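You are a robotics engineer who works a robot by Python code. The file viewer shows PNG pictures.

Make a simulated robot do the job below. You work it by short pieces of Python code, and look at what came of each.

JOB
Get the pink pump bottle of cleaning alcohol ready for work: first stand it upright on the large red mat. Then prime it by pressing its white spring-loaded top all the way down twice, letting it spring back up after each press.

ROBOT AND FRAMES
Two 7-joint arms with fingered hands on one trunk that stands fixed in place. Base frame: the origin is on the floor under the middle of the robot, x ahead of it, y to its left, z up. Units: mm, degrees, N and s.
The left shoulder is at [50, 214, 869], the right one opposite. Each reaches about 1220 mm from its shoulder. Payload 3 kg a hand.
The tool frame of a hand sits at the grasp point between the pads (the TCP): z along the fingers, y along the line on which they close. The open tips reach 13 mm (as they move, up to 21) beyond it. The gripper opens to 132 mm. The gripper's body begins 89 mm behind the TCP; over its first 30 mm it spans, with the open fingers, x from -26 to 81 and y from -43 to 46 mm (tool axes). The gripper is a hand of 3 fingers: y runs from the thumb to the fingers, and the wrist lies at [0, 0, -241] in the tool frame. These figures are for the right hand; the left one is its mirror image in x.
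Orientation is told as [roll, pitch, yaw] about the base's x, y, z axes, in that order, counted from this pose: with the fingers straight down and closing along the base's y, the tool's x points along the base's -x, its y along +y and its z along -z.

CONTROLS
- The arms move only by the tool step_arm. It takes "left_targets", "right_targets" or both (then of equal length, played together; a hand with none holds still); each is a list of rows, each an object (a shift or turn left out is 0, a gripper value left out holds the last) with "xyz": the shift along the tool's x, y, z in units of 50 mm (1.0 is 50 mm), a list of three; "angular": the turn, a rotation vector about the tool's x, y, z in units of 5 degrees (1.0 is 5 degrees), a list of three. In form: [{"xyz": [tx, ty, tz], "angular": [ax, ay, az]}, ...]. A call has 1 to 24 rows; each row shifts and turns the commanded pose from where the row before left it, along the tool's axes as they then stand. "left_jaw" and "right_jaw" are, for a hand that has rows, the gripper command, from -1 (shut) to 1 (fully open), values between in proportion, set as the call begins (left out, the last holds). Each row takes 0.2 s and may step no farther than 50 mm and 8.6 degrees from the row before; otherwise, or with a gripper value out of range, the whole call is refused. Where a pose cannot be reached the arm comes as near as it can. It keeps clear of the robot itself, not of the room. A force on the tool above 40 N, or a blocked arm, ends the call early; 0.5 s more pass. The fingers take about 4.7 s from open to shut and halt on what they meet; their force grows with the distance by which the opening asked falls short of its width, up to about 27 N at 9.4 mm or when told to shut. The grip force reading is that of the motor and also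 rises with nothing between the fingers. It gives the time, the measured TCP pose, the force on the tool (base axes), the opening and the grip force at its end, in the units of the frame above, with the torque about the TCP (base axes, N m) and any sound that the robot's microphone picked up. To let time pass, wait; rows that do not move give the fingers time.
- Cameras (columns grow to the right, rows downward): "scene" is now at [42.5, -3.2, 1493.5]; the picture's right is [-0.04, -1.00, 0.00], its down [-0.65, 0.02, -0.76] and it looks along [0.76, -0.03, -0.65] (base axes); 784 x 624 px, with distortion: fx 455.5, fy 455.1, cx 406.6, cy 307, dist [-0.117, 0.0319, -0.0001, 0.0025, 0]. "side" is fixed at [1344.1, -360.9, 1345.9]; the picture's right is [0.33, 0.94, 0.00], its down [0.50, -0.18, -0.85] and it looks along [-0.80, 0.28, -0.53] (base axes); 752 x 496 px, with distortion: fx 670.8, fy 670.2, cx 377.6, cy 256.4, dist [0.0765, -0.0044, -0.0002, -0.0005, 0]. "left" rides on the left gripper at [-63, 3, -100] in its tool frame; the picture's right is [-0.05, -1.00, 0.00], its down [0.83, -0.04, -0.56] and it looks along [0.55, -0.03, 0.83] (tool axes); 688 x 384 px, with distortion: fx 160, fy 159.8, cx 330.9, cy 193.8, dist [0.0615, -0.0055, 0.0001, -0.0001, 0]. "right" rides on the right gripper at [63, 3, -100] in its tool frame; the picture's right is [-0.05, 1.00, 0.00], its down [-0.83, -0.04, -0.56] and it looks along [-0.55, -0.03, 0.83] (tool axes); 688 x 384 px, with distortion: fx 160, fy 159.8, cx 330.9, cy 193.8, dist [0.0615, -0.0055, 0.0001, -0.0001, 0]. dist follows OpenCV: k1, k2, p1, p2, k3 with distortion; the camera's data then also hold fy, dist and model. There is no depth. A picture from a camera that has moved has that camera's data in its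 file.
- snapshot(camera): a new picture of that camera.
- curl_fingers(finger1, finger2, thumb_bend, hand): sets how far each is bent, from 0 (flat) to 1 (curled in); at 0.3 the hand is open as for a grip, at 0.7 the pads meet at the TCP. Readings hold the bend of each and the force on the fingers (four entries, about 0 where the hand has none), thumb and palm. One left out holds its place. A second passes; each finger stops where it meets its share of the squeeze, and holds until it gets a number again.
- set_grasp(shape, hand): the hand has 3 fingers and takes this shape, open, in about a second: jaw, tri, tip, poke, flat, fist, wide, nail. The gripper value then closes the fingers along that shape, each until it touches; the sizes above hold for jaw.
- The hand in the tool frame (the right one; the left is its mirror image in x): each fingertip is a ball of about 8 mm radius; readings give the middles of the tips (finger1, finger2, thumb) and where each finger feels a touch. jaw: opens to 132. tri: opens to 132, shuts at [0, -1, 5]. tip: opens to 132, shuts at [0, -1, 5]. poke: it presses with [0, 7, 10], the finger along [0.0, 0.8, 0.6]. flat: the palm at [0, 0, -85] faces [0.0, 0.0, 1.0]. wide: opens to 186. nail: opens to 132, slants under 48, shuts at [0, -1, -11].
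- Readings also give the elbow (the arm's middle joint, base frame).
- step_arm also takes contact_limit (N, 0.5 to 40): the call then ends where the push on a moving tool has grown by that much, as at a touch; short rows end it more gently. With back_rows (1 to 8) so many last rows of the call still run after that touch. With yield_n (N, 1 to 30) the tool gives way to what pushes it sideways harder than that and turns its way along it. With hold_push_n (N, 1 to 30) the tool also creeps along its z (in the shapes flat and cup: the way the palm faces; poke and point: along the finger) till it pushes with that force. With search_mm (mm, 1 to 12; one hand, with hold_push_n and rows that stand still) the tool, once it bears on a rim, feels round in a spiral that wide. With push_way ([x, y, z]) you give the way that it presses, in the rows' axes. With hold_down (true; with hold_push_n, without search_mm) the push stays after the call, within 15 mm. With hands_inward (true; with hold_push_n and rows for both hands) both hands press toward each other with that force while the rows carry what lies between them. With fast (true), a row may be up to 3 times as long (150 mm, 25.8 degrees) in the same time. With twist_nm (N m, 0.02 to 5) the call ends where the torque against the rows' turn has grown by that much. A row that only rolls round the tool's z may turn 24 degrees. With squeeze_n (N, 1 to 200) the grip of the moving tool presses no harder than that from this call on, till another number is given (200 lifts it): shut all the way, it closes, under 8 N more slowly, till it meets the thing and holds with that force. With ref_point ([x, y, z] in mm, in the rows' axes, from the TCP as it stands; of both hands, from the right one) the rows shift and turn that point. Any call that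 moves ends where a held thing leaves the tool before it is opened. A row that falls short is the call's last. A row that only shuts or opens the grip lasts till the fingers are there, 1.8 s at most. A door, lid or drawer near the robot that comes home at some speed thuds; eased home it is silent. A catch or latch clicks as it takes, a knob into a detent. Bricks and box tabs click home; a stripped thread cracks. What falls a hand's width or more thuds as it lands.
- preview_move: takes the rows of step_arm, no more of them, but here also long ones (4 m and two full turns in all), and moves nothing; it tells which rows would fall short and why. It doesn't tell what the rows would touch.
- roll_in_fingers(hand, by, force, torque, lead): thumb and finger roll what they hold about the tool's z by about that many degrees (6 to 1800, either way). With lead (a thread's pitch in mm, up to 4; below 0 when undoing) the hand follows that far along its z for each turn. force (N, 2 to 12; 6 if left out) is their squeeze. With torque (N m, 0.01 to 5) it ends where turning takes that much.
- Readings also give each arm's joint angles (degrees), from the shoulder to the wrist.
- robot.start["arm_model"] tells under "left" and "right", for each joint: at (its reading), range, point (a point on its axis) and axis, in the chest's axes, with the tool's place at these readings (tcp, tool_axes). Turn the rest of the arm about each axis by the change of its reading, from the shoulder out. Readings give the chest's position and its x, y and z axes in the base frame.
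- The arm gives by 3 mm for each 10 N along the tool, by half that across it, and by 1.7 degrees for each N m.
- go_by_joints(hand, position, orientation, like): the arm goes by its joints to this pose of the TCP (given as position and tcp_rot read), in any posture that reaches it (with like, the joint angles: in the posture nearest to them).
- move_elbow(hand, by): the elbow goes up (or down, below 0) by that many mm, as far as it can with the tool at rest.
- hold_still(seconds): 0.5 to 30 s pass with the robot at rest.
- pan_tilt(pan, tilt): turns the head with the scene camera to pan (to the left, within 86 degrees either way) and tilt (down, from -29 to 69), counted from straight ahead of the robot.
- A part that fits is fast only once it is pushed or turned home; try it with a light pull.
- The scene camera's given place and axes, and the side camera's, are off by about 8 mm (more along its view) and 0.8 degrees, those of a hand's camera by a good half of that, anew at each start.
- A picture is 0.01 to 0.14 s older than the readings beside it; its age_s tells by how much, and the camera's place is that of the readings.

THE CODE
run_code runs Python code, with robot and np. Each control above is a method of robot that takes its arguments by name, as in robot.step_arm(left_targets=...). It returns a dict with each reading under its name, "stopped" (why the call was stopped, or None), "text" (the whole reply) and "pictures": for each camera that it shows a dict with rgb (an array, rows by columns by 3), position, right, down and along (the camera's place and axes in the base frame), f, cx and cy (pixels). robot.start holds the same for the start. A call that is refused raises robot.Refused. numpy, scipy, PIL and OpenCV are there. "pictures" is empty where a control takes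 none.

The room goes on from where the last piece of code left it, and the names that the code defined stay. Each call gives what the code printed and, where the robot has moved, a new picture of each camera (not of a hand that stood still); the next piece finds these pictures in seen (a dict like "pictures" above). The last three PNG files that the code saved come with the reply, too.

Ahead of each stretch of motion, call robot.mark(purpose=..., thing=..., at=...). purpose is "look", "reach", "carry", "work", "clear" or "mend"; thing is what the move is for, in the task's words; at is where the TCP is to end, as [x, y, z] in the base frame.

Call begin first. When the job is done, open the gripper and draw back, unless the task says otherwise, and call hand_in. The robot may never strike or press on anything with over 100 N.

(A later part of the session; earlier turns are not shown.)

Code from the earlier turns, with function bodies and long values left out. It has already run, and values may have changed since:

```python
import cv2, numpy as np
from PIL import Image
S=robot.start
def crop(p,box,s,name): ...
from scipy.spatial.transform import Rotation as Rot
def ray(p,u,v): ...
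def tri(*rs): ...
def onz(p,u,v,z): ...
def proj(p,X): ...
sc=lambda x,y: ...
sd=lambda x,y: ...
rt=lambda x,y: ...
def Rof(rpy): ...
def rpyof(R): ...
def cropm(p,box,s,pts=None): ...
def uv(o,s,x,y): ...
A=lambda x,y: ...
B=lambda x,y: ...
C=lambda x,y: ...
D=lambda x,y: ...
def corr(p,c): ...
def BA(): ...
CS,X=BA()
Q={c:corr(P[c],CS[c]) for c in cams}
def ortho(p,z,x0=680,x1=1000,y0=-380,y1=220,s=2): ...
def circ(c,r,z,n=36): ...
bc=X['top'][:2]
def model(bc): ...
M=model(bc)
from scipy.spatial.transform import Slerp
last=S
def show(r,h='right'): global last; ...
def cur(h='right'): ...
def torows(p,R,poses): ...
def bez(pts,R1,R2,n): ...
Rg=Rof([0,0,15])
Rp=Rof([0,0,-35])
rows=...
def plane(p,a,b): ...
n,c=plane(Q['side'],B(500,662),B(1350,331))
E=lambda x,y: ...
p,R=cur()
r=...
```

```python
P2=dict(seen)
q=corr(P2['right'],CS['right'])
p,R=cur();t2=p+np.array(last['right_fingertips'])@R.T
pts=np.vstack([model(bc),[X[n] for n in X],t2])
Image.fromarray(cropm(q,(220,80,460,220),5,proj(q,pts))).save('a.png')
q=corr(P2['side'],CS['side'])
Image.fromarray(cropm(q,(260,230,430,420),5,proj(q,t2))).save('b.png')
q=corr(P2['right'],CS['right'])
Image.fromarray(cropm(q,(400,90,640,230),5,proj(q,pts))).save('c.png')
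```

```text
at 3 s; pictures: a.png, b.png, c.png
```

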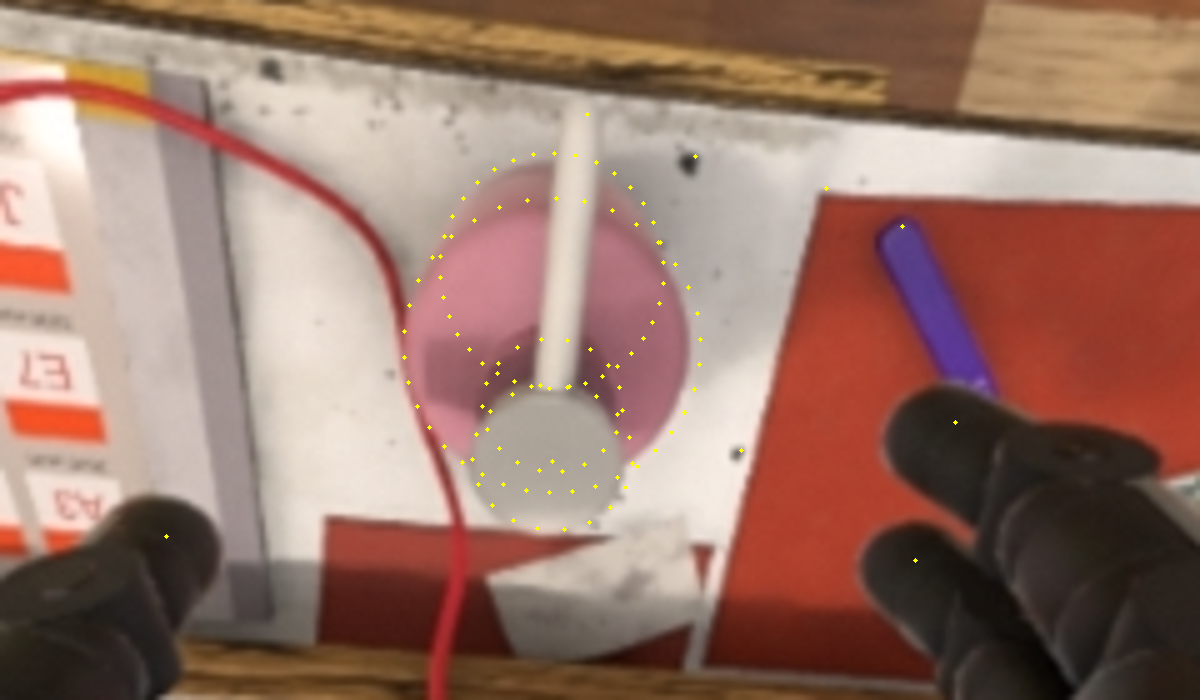

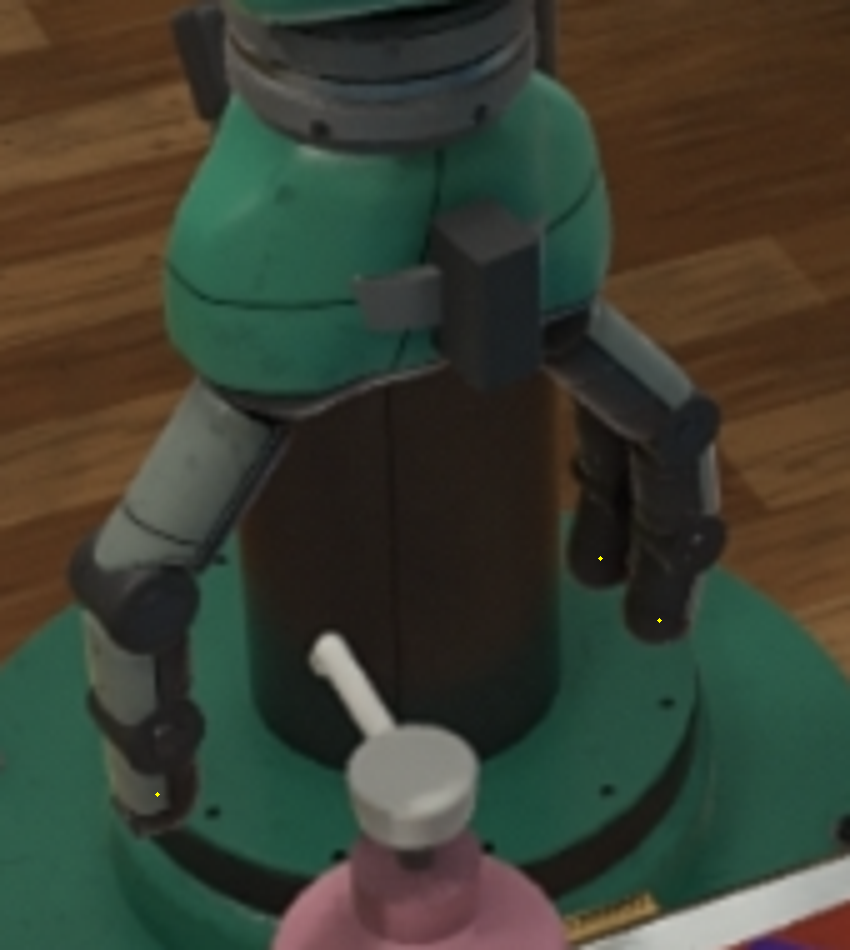

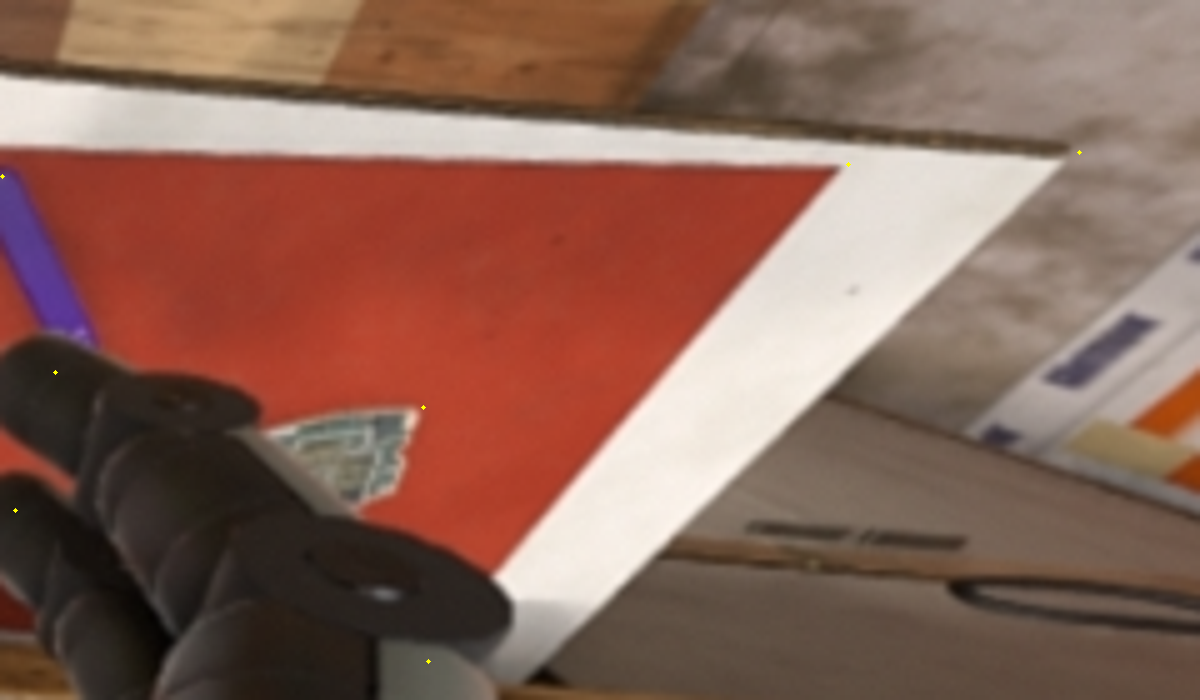

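```python
p,R=np.array([804,-216,865.]),Rg
G=np.array([805,-216.3,766.])
r=robot.step_arm(right_targets=torows(p,R,bez([p,G],R,Rg,6)))
show(r)
if not r['stopped'] and max(r['right_finger forces'])<1:
    r=robot.step_arm(right_targets=[{}],right_jaw=-1,squeeze_n=15)
    show(r)
```

```text
t 4.4 stopped None
  position [806.1, -215.8, 765.3]
  tcp_rot [0.0, 0.1, 14.7]
  contact_force [0.4, 0.3, 0.4]
  wrist_torque [0.0, -0.02, -0.01]
  width 100.1
  grasp_force 0.1
  finger forces [0.0, 0.1, 0.0, 0.0, 0.0, 0.0]
  fingertips [[12.0, 59.7, 4.3], [-12.5, 59.0, 5.2], [0.0, -60.4, 4.1]]
t 6.9 stopped None
  position [806.2, -215.8, 765.4]
  tcp_rot [0.0, 0.1, 14.7]
  contact_force [0.3, 0.9, -0.4]
  wrist_torque [0.02, 0.02, 0.01]
  width 60.5
  grasp_force 14.9
  finger forces [6.9, 7.6, 0.1, 0.0, 14.5, 0.1]
  fingertips [[12.1, 36.7, 4.2], [-12.3, 36.3, 5.3], [-0.1, -41.5, 3.7]]
at 7 s; pictures: scene, right, side
```

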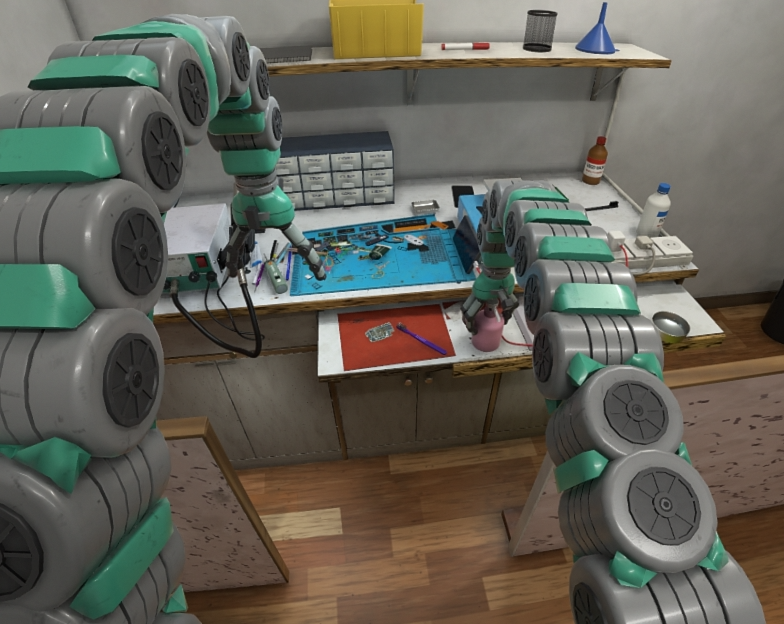

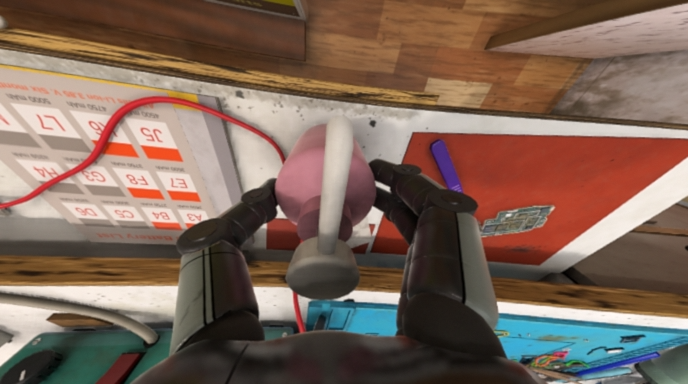

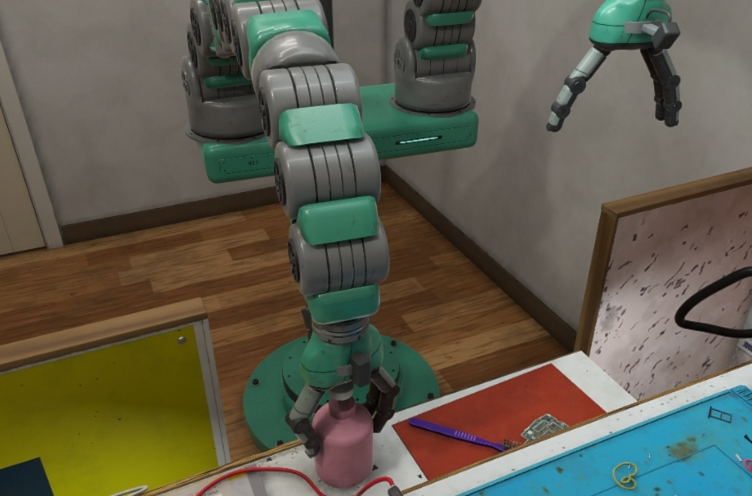

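```python
P3=dict(seen)
robot.mark(purpose='carry',thing='pink pump bottle',at=[790,-11,767])
Rp=Rof([0,0,-35]);H=np.array([790,-11,780.])
poses=bez([G,G+[0,0,70],G+[-3,20,75],[792,-30,840],[790,-11,840],H],Rg,Rp,16)
print(np.array([a for a,b in poses]).round())
r=robot.step_arm(right_targets=torows(G,Rg,poses));show(r)
```

```text
[[ 805. -216.  774.]
 [ 805. -215.  786.]
 [ 805. -212.  799.]
 [ 804. -205.  811.]
 [ 803. -191.  821.]
 [ 801. -170.  829.]
 [ 799. -144.  834.]
 [ 797. -113.  836.]
 [ 795.  -83.  835.]
 [ 793.  -56.  832.]
 [ 792.  -36.  826.]
 [ 791.  -23.  818.]
 [ 790.  -15.  808.]
 [ 790.  -12.  797.]
 [ 790.  -11.  787.]
 [ 790.  -11.  780.]]
t 10.6 stopped None
  position [790.2, -11.1, 780.6]
  tcp_rot [0.1, 0.2, -34.9]
  contact_force [-0.4, -0.1, -2.6]
  wrist_torque [0.03, 0.0, 0.04]
  width 60.5
  grasp_force 15.7
  finger forces [6.8, 7.7, 0.0, 0.0, 14.6, 0.0]
  fingertips [[12.1, 36.7, 4.2], [-12.3, 36.3, 5.3], [-0.1, -41.5, 3.7]]
at 11 s; pictures: scene, right, side
```

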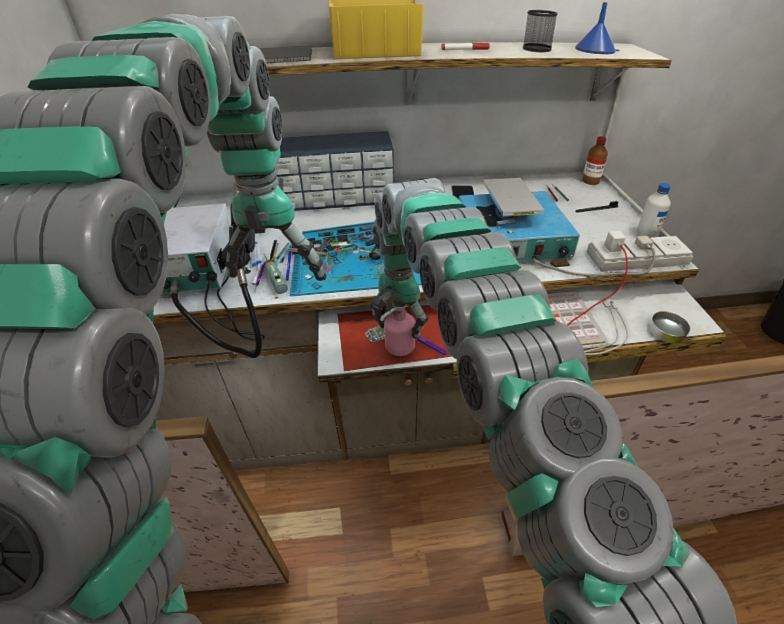

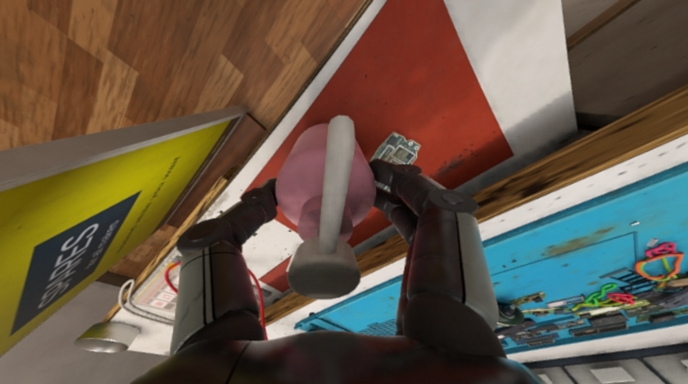

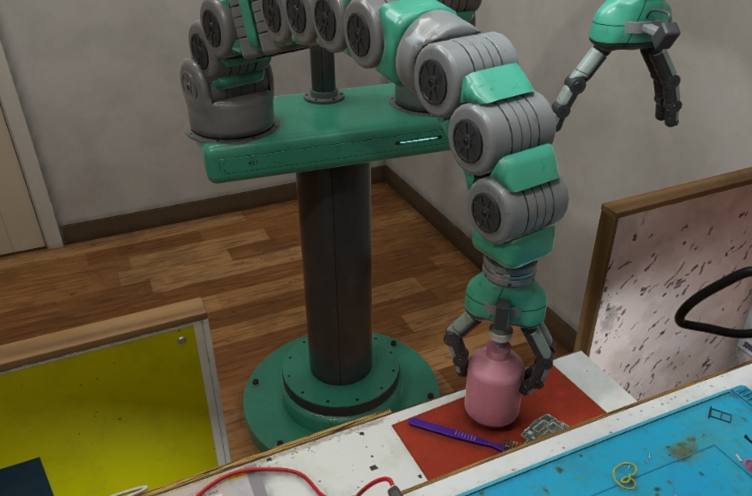

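```python
r=robot.step_arm(right_targets=[{'xyz':[0,0,d/50]} for d in(4,4,3,2,1,1,1,1,1)],contact_limit=3.5);show(r);print(r['text'])
```

```text
t 12.3 stopped stopped in row 6 (right hand): the force on the tool changed by as much as was asked; the commanded pose now lies on the row's line, as far along as the tool got
  position [789.5, -9.7, 767.2]
  tcp_rot [0.2, 0.1, -34.8]
  contact_force [1.3, 0.9, -0.5]
  wrist_torque [0.0, -0.01, -0.01]
  width 60.5
  grasp_force 14.7
  finger forces [7.0, 7.8, 0.0, 0.1, 14.8, 0.1]
  fingertips [[12.1, 36.7, 4.2], [-12.3, 36.3, 5.3], [-0.1, -41.5, 3.7]]
time: 12.3
left_position: [658.0, 194.2, 1039.7]
left_tcp_rot: [0.0, 0.0, -10.0]
left_contact_force: [-0.1, -0.3, 0.2]
left_wrist_torque: [0.0, 0.0, 0.0]
left_width: 132.1
left_grasp_force: 0.1
left_shape: jaw
left_bend: [0.3, 0.3, 0.3]
left_finger forces: [0.0, 0.0, 0.0, 0.0, 0.0, 0.1]
left_fingertips: [[-11.7, 74.1, 4.8], [12.0, 74.0, 4.8], [0.1, -74.7, 3.9]]
left_joint angles: [-0.9, 11.1, -0.6, 14.6, 1.1, 29.5, 81.6]
left_elbow: [416.1, 202.6, 1389.8]
right_position: [789.5, -9.7, 767.2]
right_tcp_rot: [0.2, 0.1, -34.8]
right_contact_force: [1.3, 0.9, -0.5]
right_wrist_torque: [0.0, -0.01, -0.01]
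right_width: 60.5
right_grasp_force: 14.7
right_shape: jaw
right_bend: [0.53, 0.53, 0.5]
right_finger forces: [7.0, 7.8, 0.0, 0.1, 14.8, 0.1]
right_fingertips: [[12.1, 36.7, 4.2], [-12.3, 36.3, 5.3], [-0.1, -41.5, 3.7]]
right_touch: [[9.6, 31.4, 4.5], [-10.6, 30.7, 4.8], [-0.2, -36.0, 3.7]]
right_joint angles: [-19.3, 24.6, 2.8, 6.5, -1.4, 26.6, -40.9]
right_elbow: [563.7, -68.6, 1145.0]
right joints allow a turn about the tool's z of: [220.0, -140.0]
chest position: [-0.4, -0.9, 954.0]
chest axes: [[1.0, 0.0, 0.0], [0.0, 1.0, 0.0], [0.0, 0.0, 1.0]]
head pan, tilt: [-2.0, 40.6]
stopped in row 6 (right hand): the force on the tool changed by as much as was asked; the commanded pose now lies on the row's line, as far along as the tool got
at 12 s; pictures: scene, right, side
```

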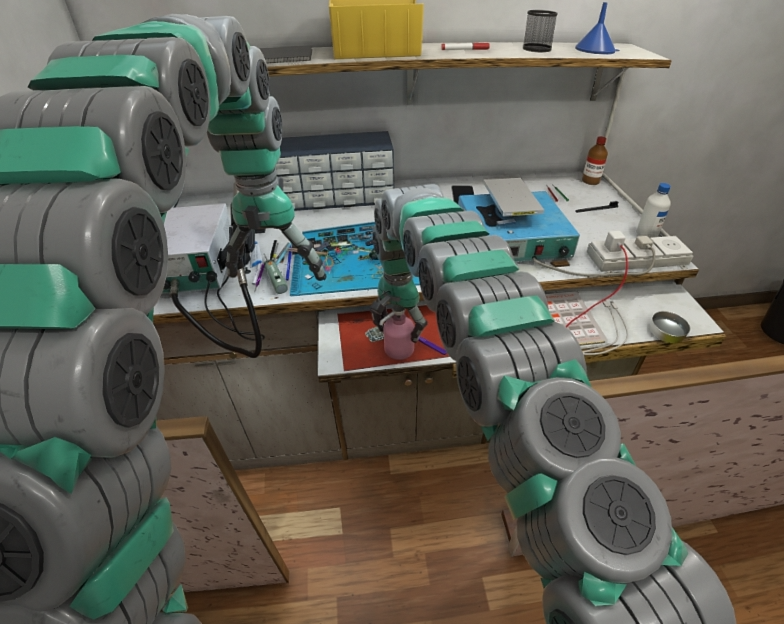

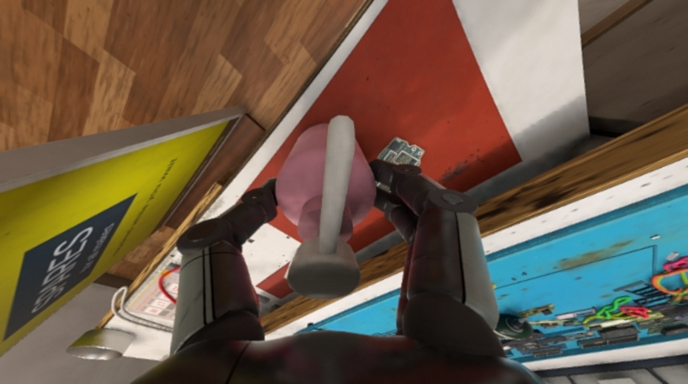

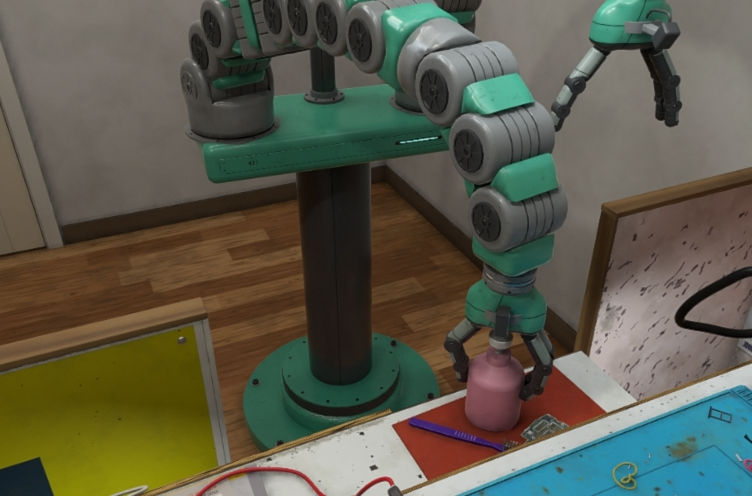

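```python
p,R=cur()
top=p+R@[0.5,-1,0];top[2]=838.5
U=top-Rp@[0,7,0];U[2]=872
robot.mark(purpose='clear',thing='pink pump bottle',at=U.tolist())
r=robot.step_arm(right_targets=[{}],right_jaw=0.4,squeeze_n=200);show(r)
if r['right_width']>80:
    p,R=cur()
    r=robot.step_arm(right_targets=torows(p,R,bez([p,p+[0,0,60],U],R,Rp,6)));show(r)
    robot.mark(purpose='reach',thing='white spring-loaded top of the pump bottle',at=[U[0],U[1],849])
    r=robot.set_grasp(shape='poke',hand='right');show(r);print(r['right_bend'])
```

```text
t 13.8 stopped None
  position [789.2, -10.6, 767.9]
  tcp_rot [0.1, 0.1, -35.1]
  contact_force [-0.5, 0.2, 0.1]
  wrist_torque [0.02, -0.01, -0.05]
  width 90.7
  grasp_force 0.0
  finger forces [0.1, 0.1, 0.0, 0.0, 0.0, 0.0]
  fingertips [[12.2, 54.2, 5.1], [-12.1, 54.1, 5.2], [0.5, -54.9, 4.0]]
t 15.5 stopped None
  position [783.5, -15.0, 868.5]
  tcp_rot [0.2, 0.0, -35.1]
  contact_force [0.6, 0.3, 0.2]
  wrist_torque [0.0, 0.02, 0.0]
  width 90.8
  grasp_force 0.1
  finger forces [0.1, 0.1, 0.0, 0.1, 0.0, 0.0]
  fingertips [[12.2, 54.2, 5.1], [-12.1, 54.1, 5.2], [0.5, -54.9, 4.0]]
t 17.1 stopped None
  position [783.5, -15.0, 868.2]
  tcp_rot [0.1, 0.1, -34.8]
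  contact_force [-0.1, 0.6, -0.4]
  wrist_torque [0.02, 0.0, -0.01]
  width 0.2
  grasp_force 0.0
  finger forces [0.0, 0.0, 0.1, 0.1, 0.0, 0.0]
  fingertips [[12.8, 14.8, -19.2], [-10.9, 16.3, -19.8], [0.1, 25.7, -14.9]]
[0.73, 0.73, 1.0]
at 17 s; pictures: scene, right, side
```

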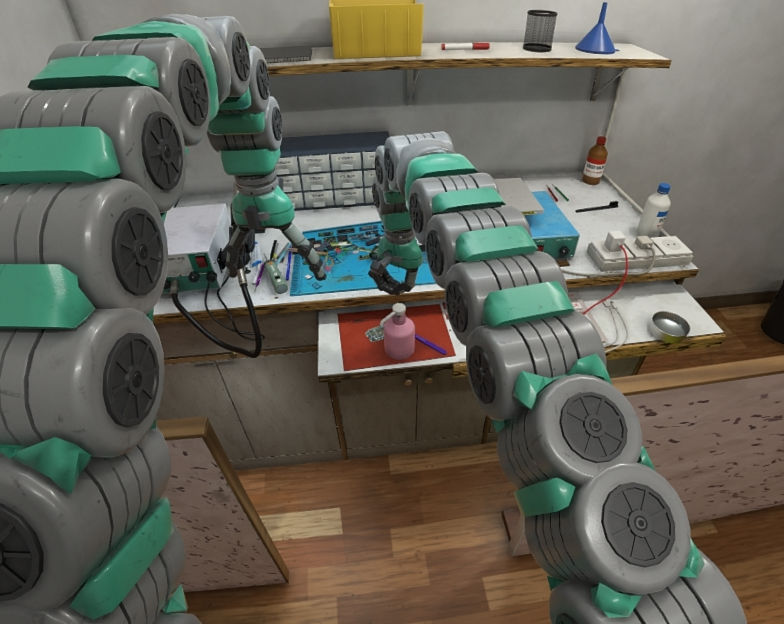

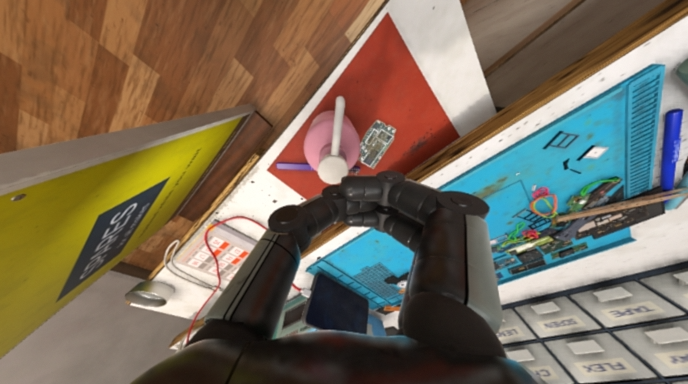

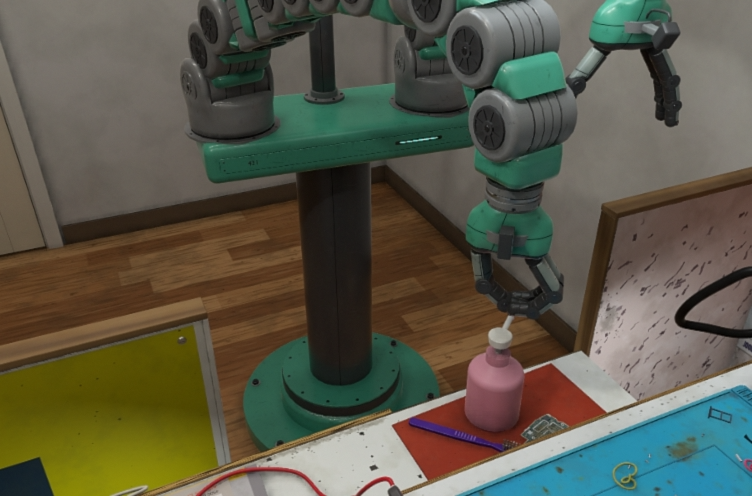

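```python
P4=dict(seen)
r=robot.snapshot(camera='side');print(r['text'])
Image.fromarray(cropm(r['pictures']['side'],(440,230,590,380),7)).save('a.png')
Image.fromarray(cropm(P4['right'],(230,80,510,300),4)).save('b.png')
Image.fromarray(cropm(P4['scene'],(350,230,450,370),7)).save('c.png')
```

```text
taken
at 17 s; pictures: a.png, b.png, c.png
```

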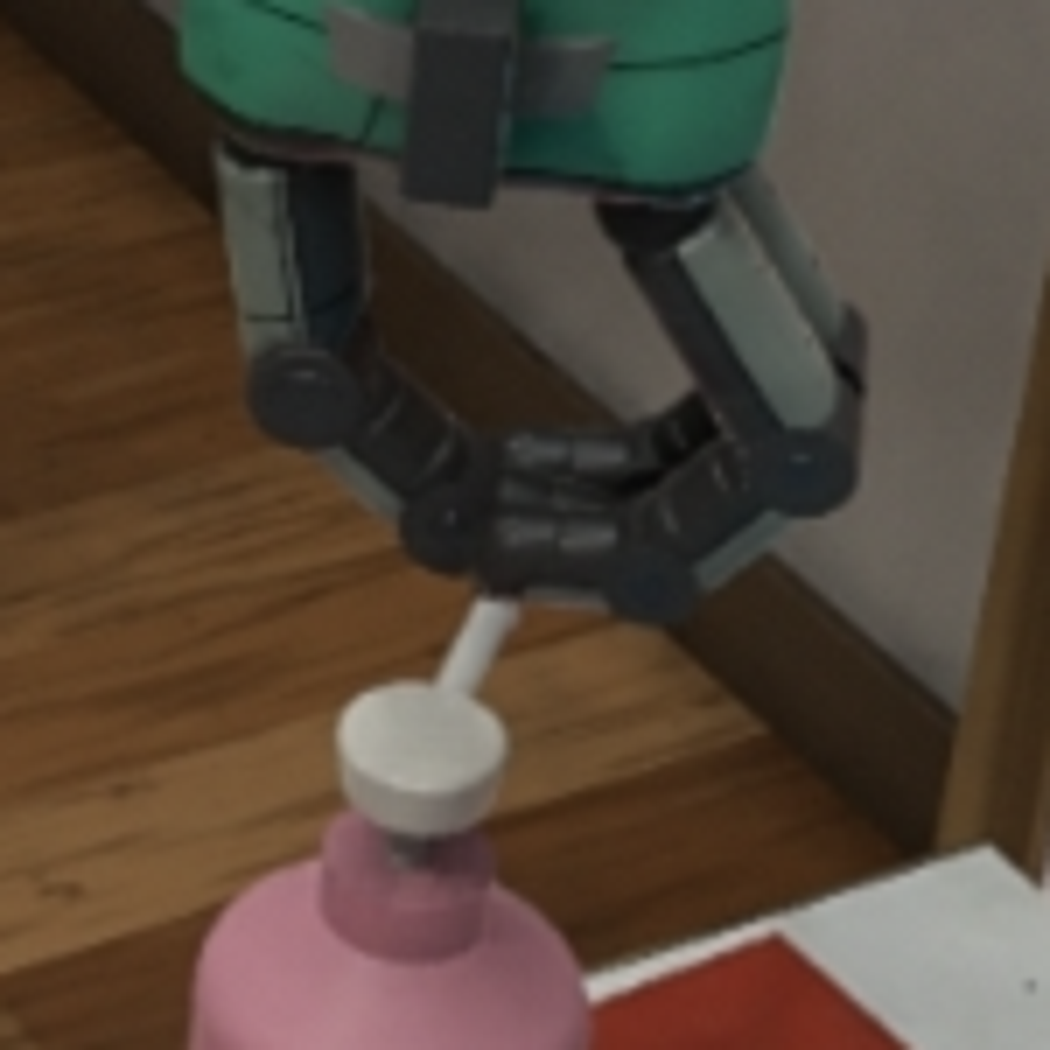

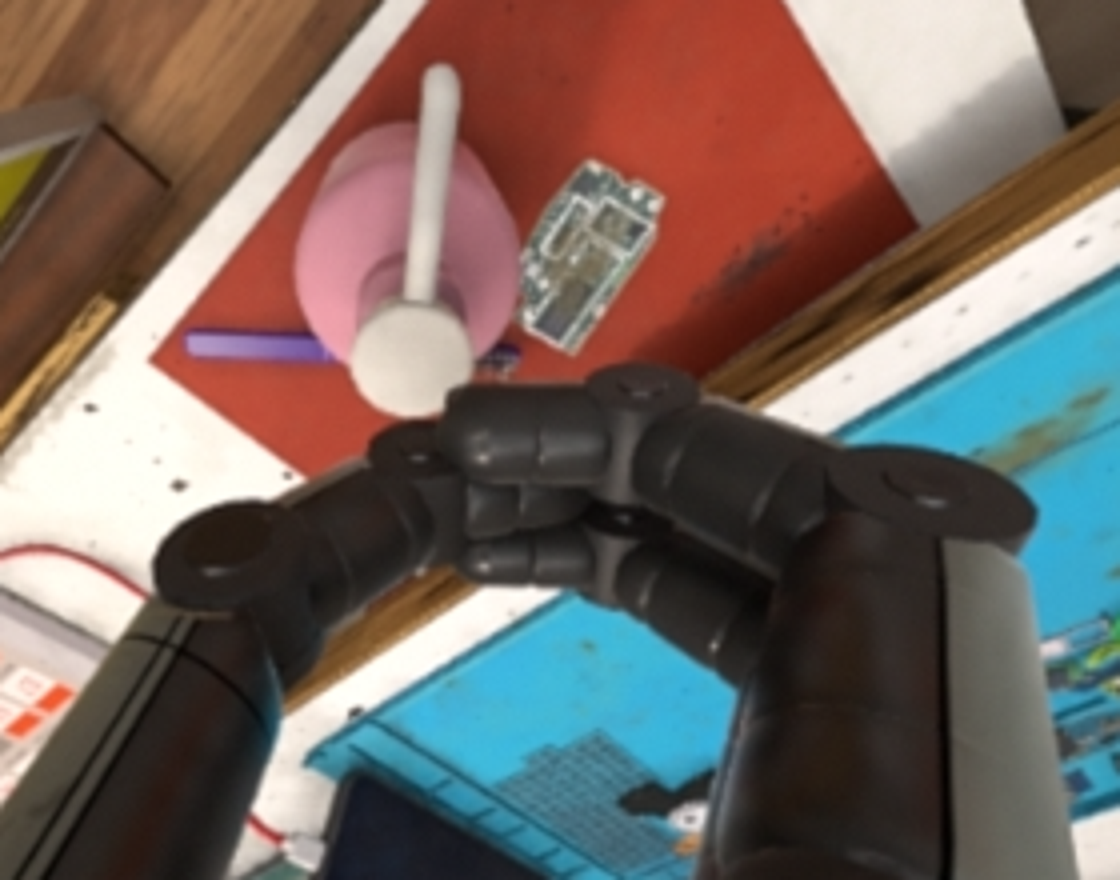

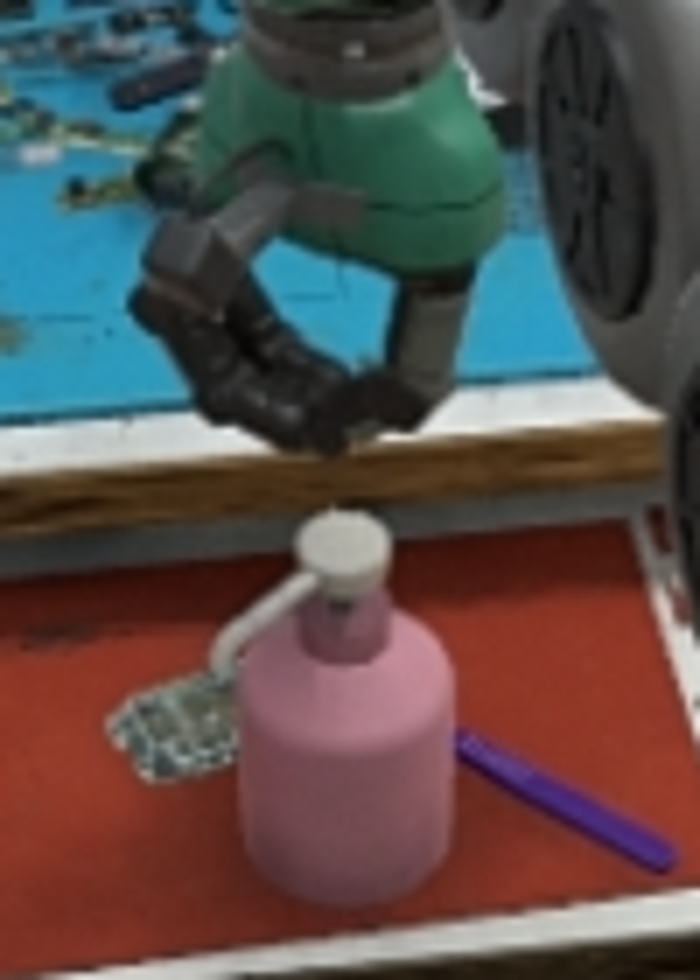

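```python
print(last['text'])
r=robot.hold_still(seconds=0.5);show(r);print(r['right_bend'],r['right_shape'])
```

```text
time: 17.1
left_position: [658.0, 194.1, 1039.7]
left_tcp_rot: [0.0, 0.0, -10.0]
left_contact_force: [-0.2, 0.6, 0.2]
left_wrist_torque: [0.03, 0.03, 0.02]
left_width: 132.1
left_grasp_force: 0.0
left_shape: jaw
left_bend: [0.3, 0.3, 0.3]
left_finger forces: [0.1, 0.0, 0.0, 0.0, 0.1, 0.0]
left_fingertips: [[-11.7, 74.1, 4.8], [12.0, 74.0, 4.8], [0.1, -74.7, 3.9]]
left_joint angles: [-0.9, 11.1, -0.6, 14.6, 1.1, 29.5, 81.6]
left_elbow: [416.1, 202.6, 1389.8]
right_position: [783.5, -15.0, 868.2]
right_tcp_rot: [0.1, 0.1, -34.8]
right_contact_force: [-0.1, 0.6, -0.4]
right_wrist_torque: [0.02, 0.0, -0.01]
right_width: 0.2
right_grasp_force: 0.0
right_shape: poke
right_bend: [0.73, 0.73, 1.0]
right_finger forces: [0.0, 0.0, 0.1, 0.1, 0.0, 0.0]
right_fingertips: [[12.8, 14.8, -19.2], [-10.9, 16.3, -19.8], [0.1, 25.7, -14.9]]
right_joint angles: [-18.5, 22.6, 2.3, 5.1, -1.6, 30.5, -40.8]
right_elbow: [547.2, -74.9, 1208.7]
chest position: [-0.4, -0.9, 954.0]
chest axes: [[1.0, 0.0, 0.0], [0.0, 1.0, 0.0], [0.0, 0.0, 1.0]]
head pan, tilt: [-2.0, 40.6]
t 17.6 stopped None
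  position [783.5, -15.0, 868.3]
  tcp_rot [0.1, 0.1, -34.8]
  contact_force [-0.1, -0.2, 0.3]
  wrist_torque [0.01, 0.0, -0.02]
  width 0.2
  grasp_force 0.1
  finger forces [0.1, 0.1, 0.0, 0.0, 0.0, 0.0]
  fingertips [[12.5, 16.0, -21.3], [-12.2, 17.3, -20.9], [-0.2, 25.9, -18.0]]
[0.73, 0.73, 1.0] poke
at 18 s; pictures: scene, side
```

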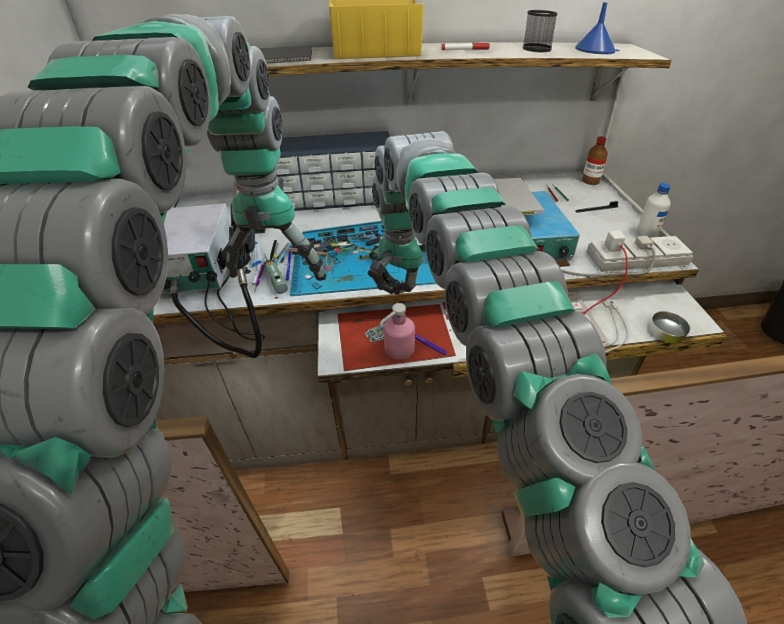

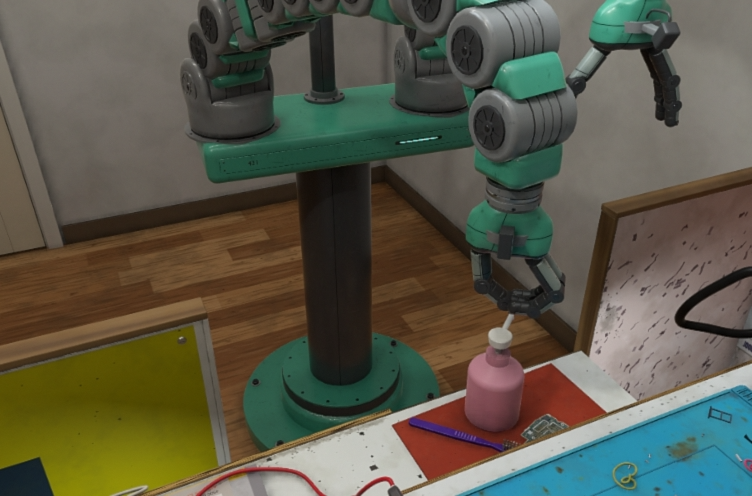

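```python
sR=corr(robot.snapshot(camera='right')['pictures']['right'],CS['right'])
sS=corr(seen['side'],CS['side']);sC=corr(seen['scene'],CS['scene'])
p,R=cur()
print('top',tri(ray(sS,*uv((440,230),7,422,737)),ray(sC,*uv((350,230),7,344,541)),ray(sR,*uv((230,80),4,412,358))))
g=np.array([[-9,y,z] for y in range(-30,41,10) for z in range(-40,1,10)])
g2=g*[-1,1,1]
Image.fromarray(cropm(sS,(460,270,570,380),9,proj(sS,p+g@R.T))).save('a.png')
Image.fromarray(cropm(sR,(260,140,440,260),6,proj(sR,p+g2@R.T))).save('b.png')
def ontoolx(q,u,x):
    o,d=ray(q,*u);o=R.T@(o-p);d=R.T@d;return (o+d*(x-o[0])/d[0]).round(1)
print(ontoolx(sS,uv((440,230),7,445,528),-10),ontoolx(sR,uv((230,80),4,415,447),10))
print(ontoolx(sS,uv((440,230),7,303,395),-11),ontoolx(sR,uv((230,80),4,225,545),11))
```

```text
top (array([787.5, -11.9, 838.2]), [0.3, 0.7, 0.7])
[-10.    5.3 -20.2] [ 10.    4.2 -26.1]
[-11.  -19.8 -43.1] [ 11.  -19.3 -47.2]
at 18 s; pictures: a.png, b.png
```

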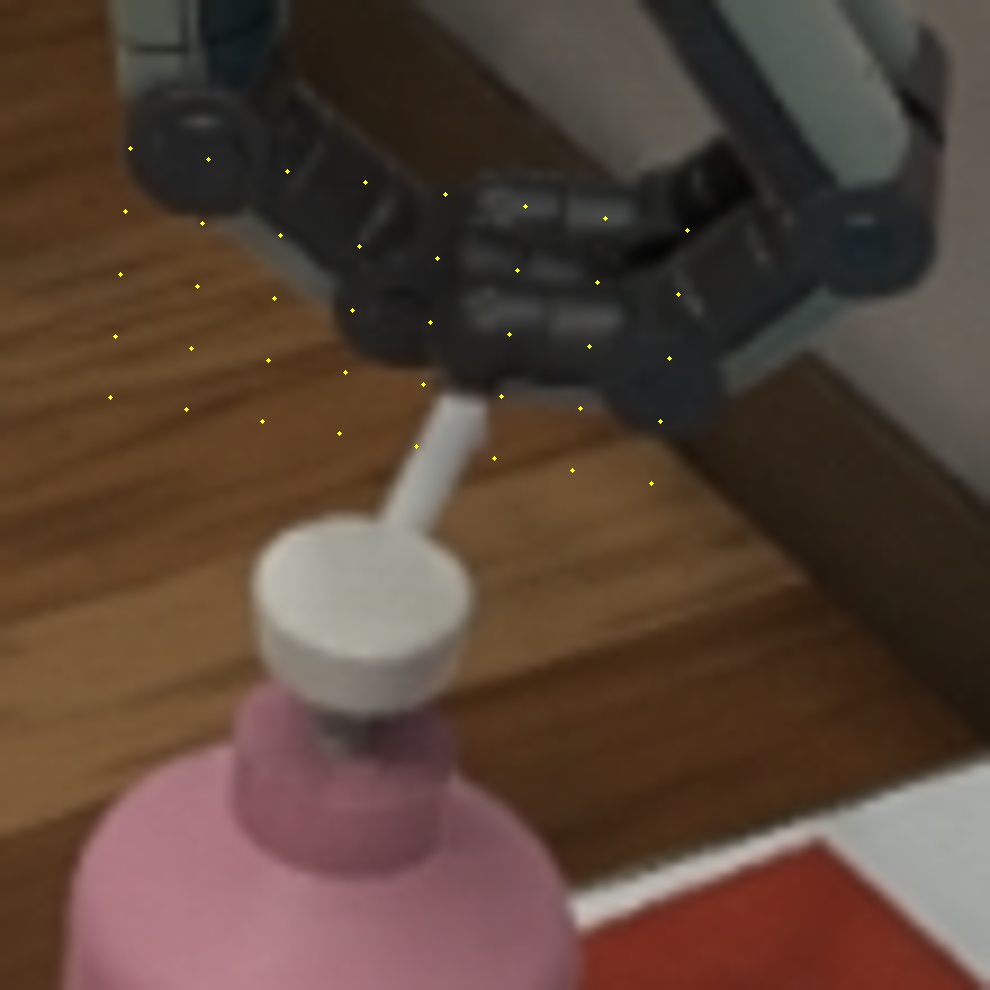

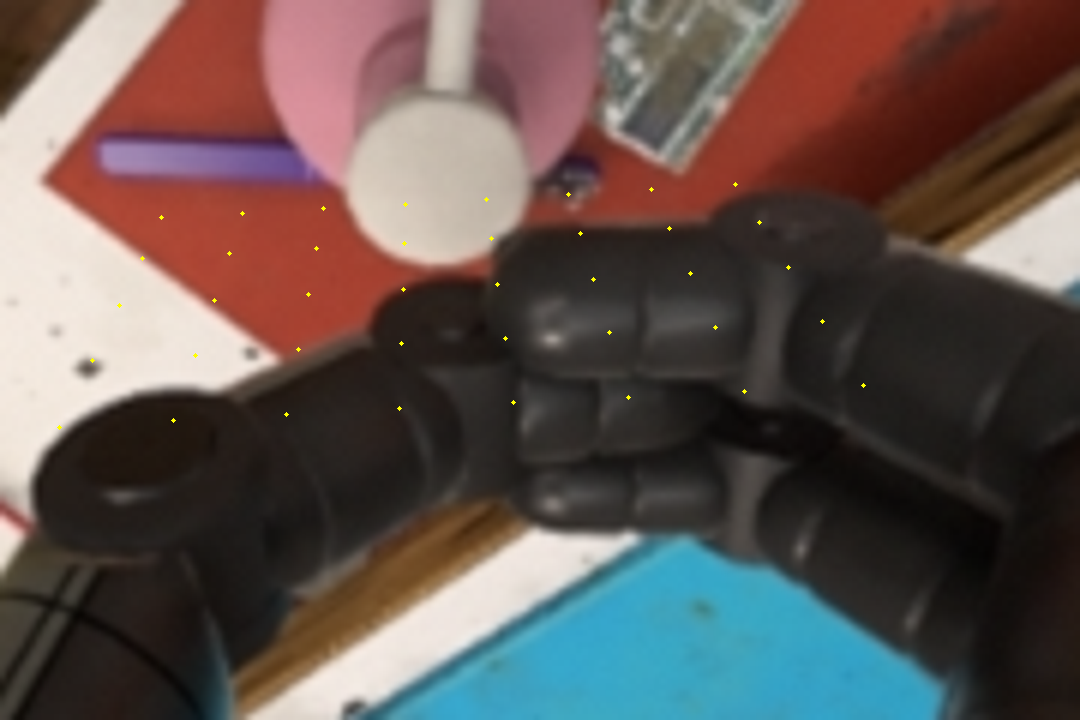

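```python
top=np.array([787.8,-11.8,838.2])
T=top-Rp@[0,24,0];T[2]=838
p,R=cur()
robot.mark(purpose='reach',thing='white spring-loaded top of the pump bottle',at=T.tolist())
r=robot.step_arm(right_targets=torows(p,R,bez([p,T+[0,0,18],T],R,Rp,4)));show(r)
Pup=r['pictures']
p,R=cur();print('head in tool',R.T@(top-p))
robot.mark(purpose='work',thing='white spring-loaded top of the pump bottle',at=[T[0],T[1],814])
r=robot.step_arm(right_targets=[{'xyz':[0,0,d/50]} for d in(4,4,3,3,3,2,2)]);show(r);print(r.get('right_touch'))
def cmp(*ps):
    Image.fromarray(np.hstack([cropm(q['side'],(465,300,535,440),6) for q in ps])).save('a.png')
cmp(Pup,r['pictures'])
```

```text
t 18.9 stopped None
  position [774.1, -32.3, 839.0]
  tcp_rot [-0.3, -0.2, -34.9]
  contact_force [-0.4, -0.2, 0.4]
  wrist_torque [-0.03, 0.03, -0.01]
  width 0.2
  grasp_force 0.1
  finger forces [0.0, 0.0, 0.1, 0.0, 0.0, 0.0]
  fingertips [[11.8, 16.3, -21.1], [-12.2, 17.3, -20.9], [0.9, 25.7, -20.0]]
head in tool [ 0.49569922 24.65535374  0.66918918]
t 20.8 stopped None
  position [777.1, -32.7, 823.1]
  tcp_rot [0.0, -0.4, -34.9]
  contact_force [0.7, 0.5, 6.3]
  wrist_torque [0.1, -0.07, 0.0]
  width 0.2
  grasp_force 0.1
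  finger forces [0.0, 0.1, 0.0, 0.1, 0.1, 0.0]
  fingertips [[12.2, 19.0, -21.9], [-11.9, 19.0, -22.1], [0.2, 27.0, -20.3]]
None
Traceback (most recent call last):
  File "code16", line 13, in <module>
    cmp(Pup,r['pictures'])
    ~~~^^^^^^^^^^^^^^^^^^^
  File "code16", line 12, in cmp
    Image.fromarray(np.hstack([cropm(q['side'],(465,300,535,440),6) for q in ps])).save('a.png')
                                     ~^^^^^^^^
KeyError: 'side'
at 21 s; pictures: scene, right, side
```

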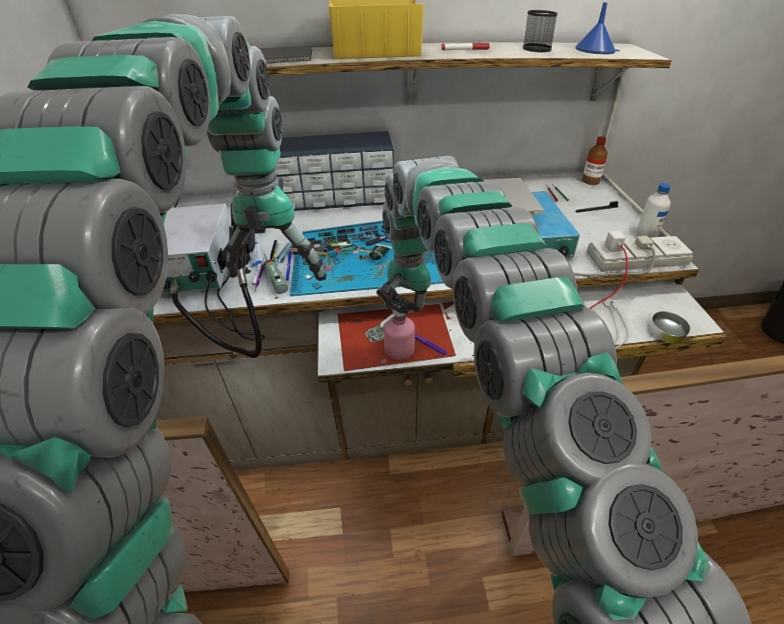

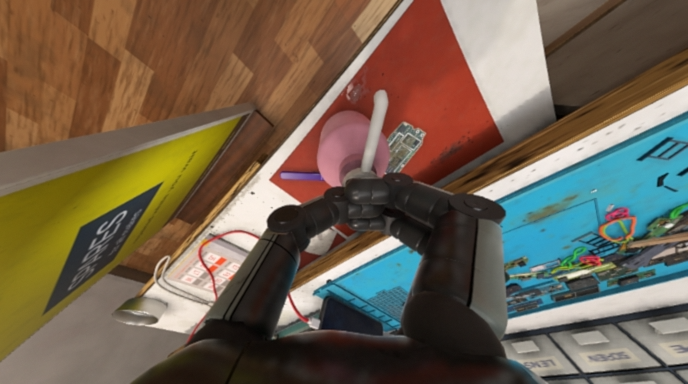

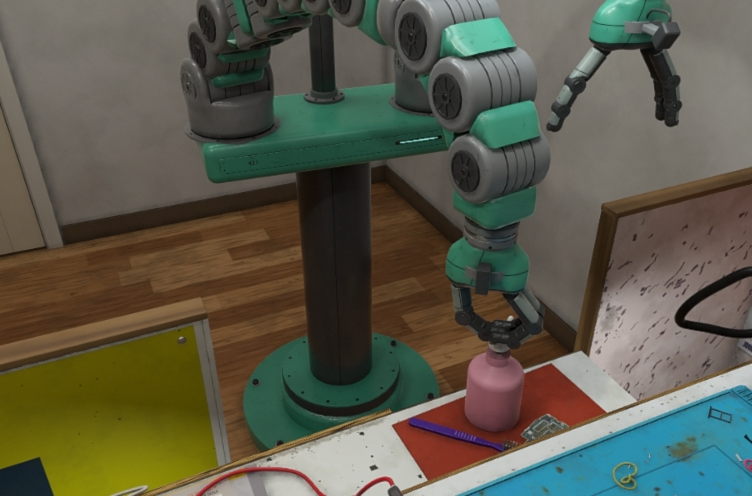

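```python
P5=dict(seen);P0={'side':sS,'scene':sC}
def cmp(*ps):
    Image.fromarray(np.hstack([cropm(q['side'],(460,300,535,440),6) for q in ps])).save('a.png')
    Image.fromarray(np.hstack([cropm(q['scene'],(375,290,425,368),9) for q in ps])).save('b.png')
cmp(P0,P5)
Image.fromarray(cropm(P5['right'],(280,60,440,240),5)).save('c.png')
```

```text
at 21 s; pictures: a.png, b.png, c.png
```

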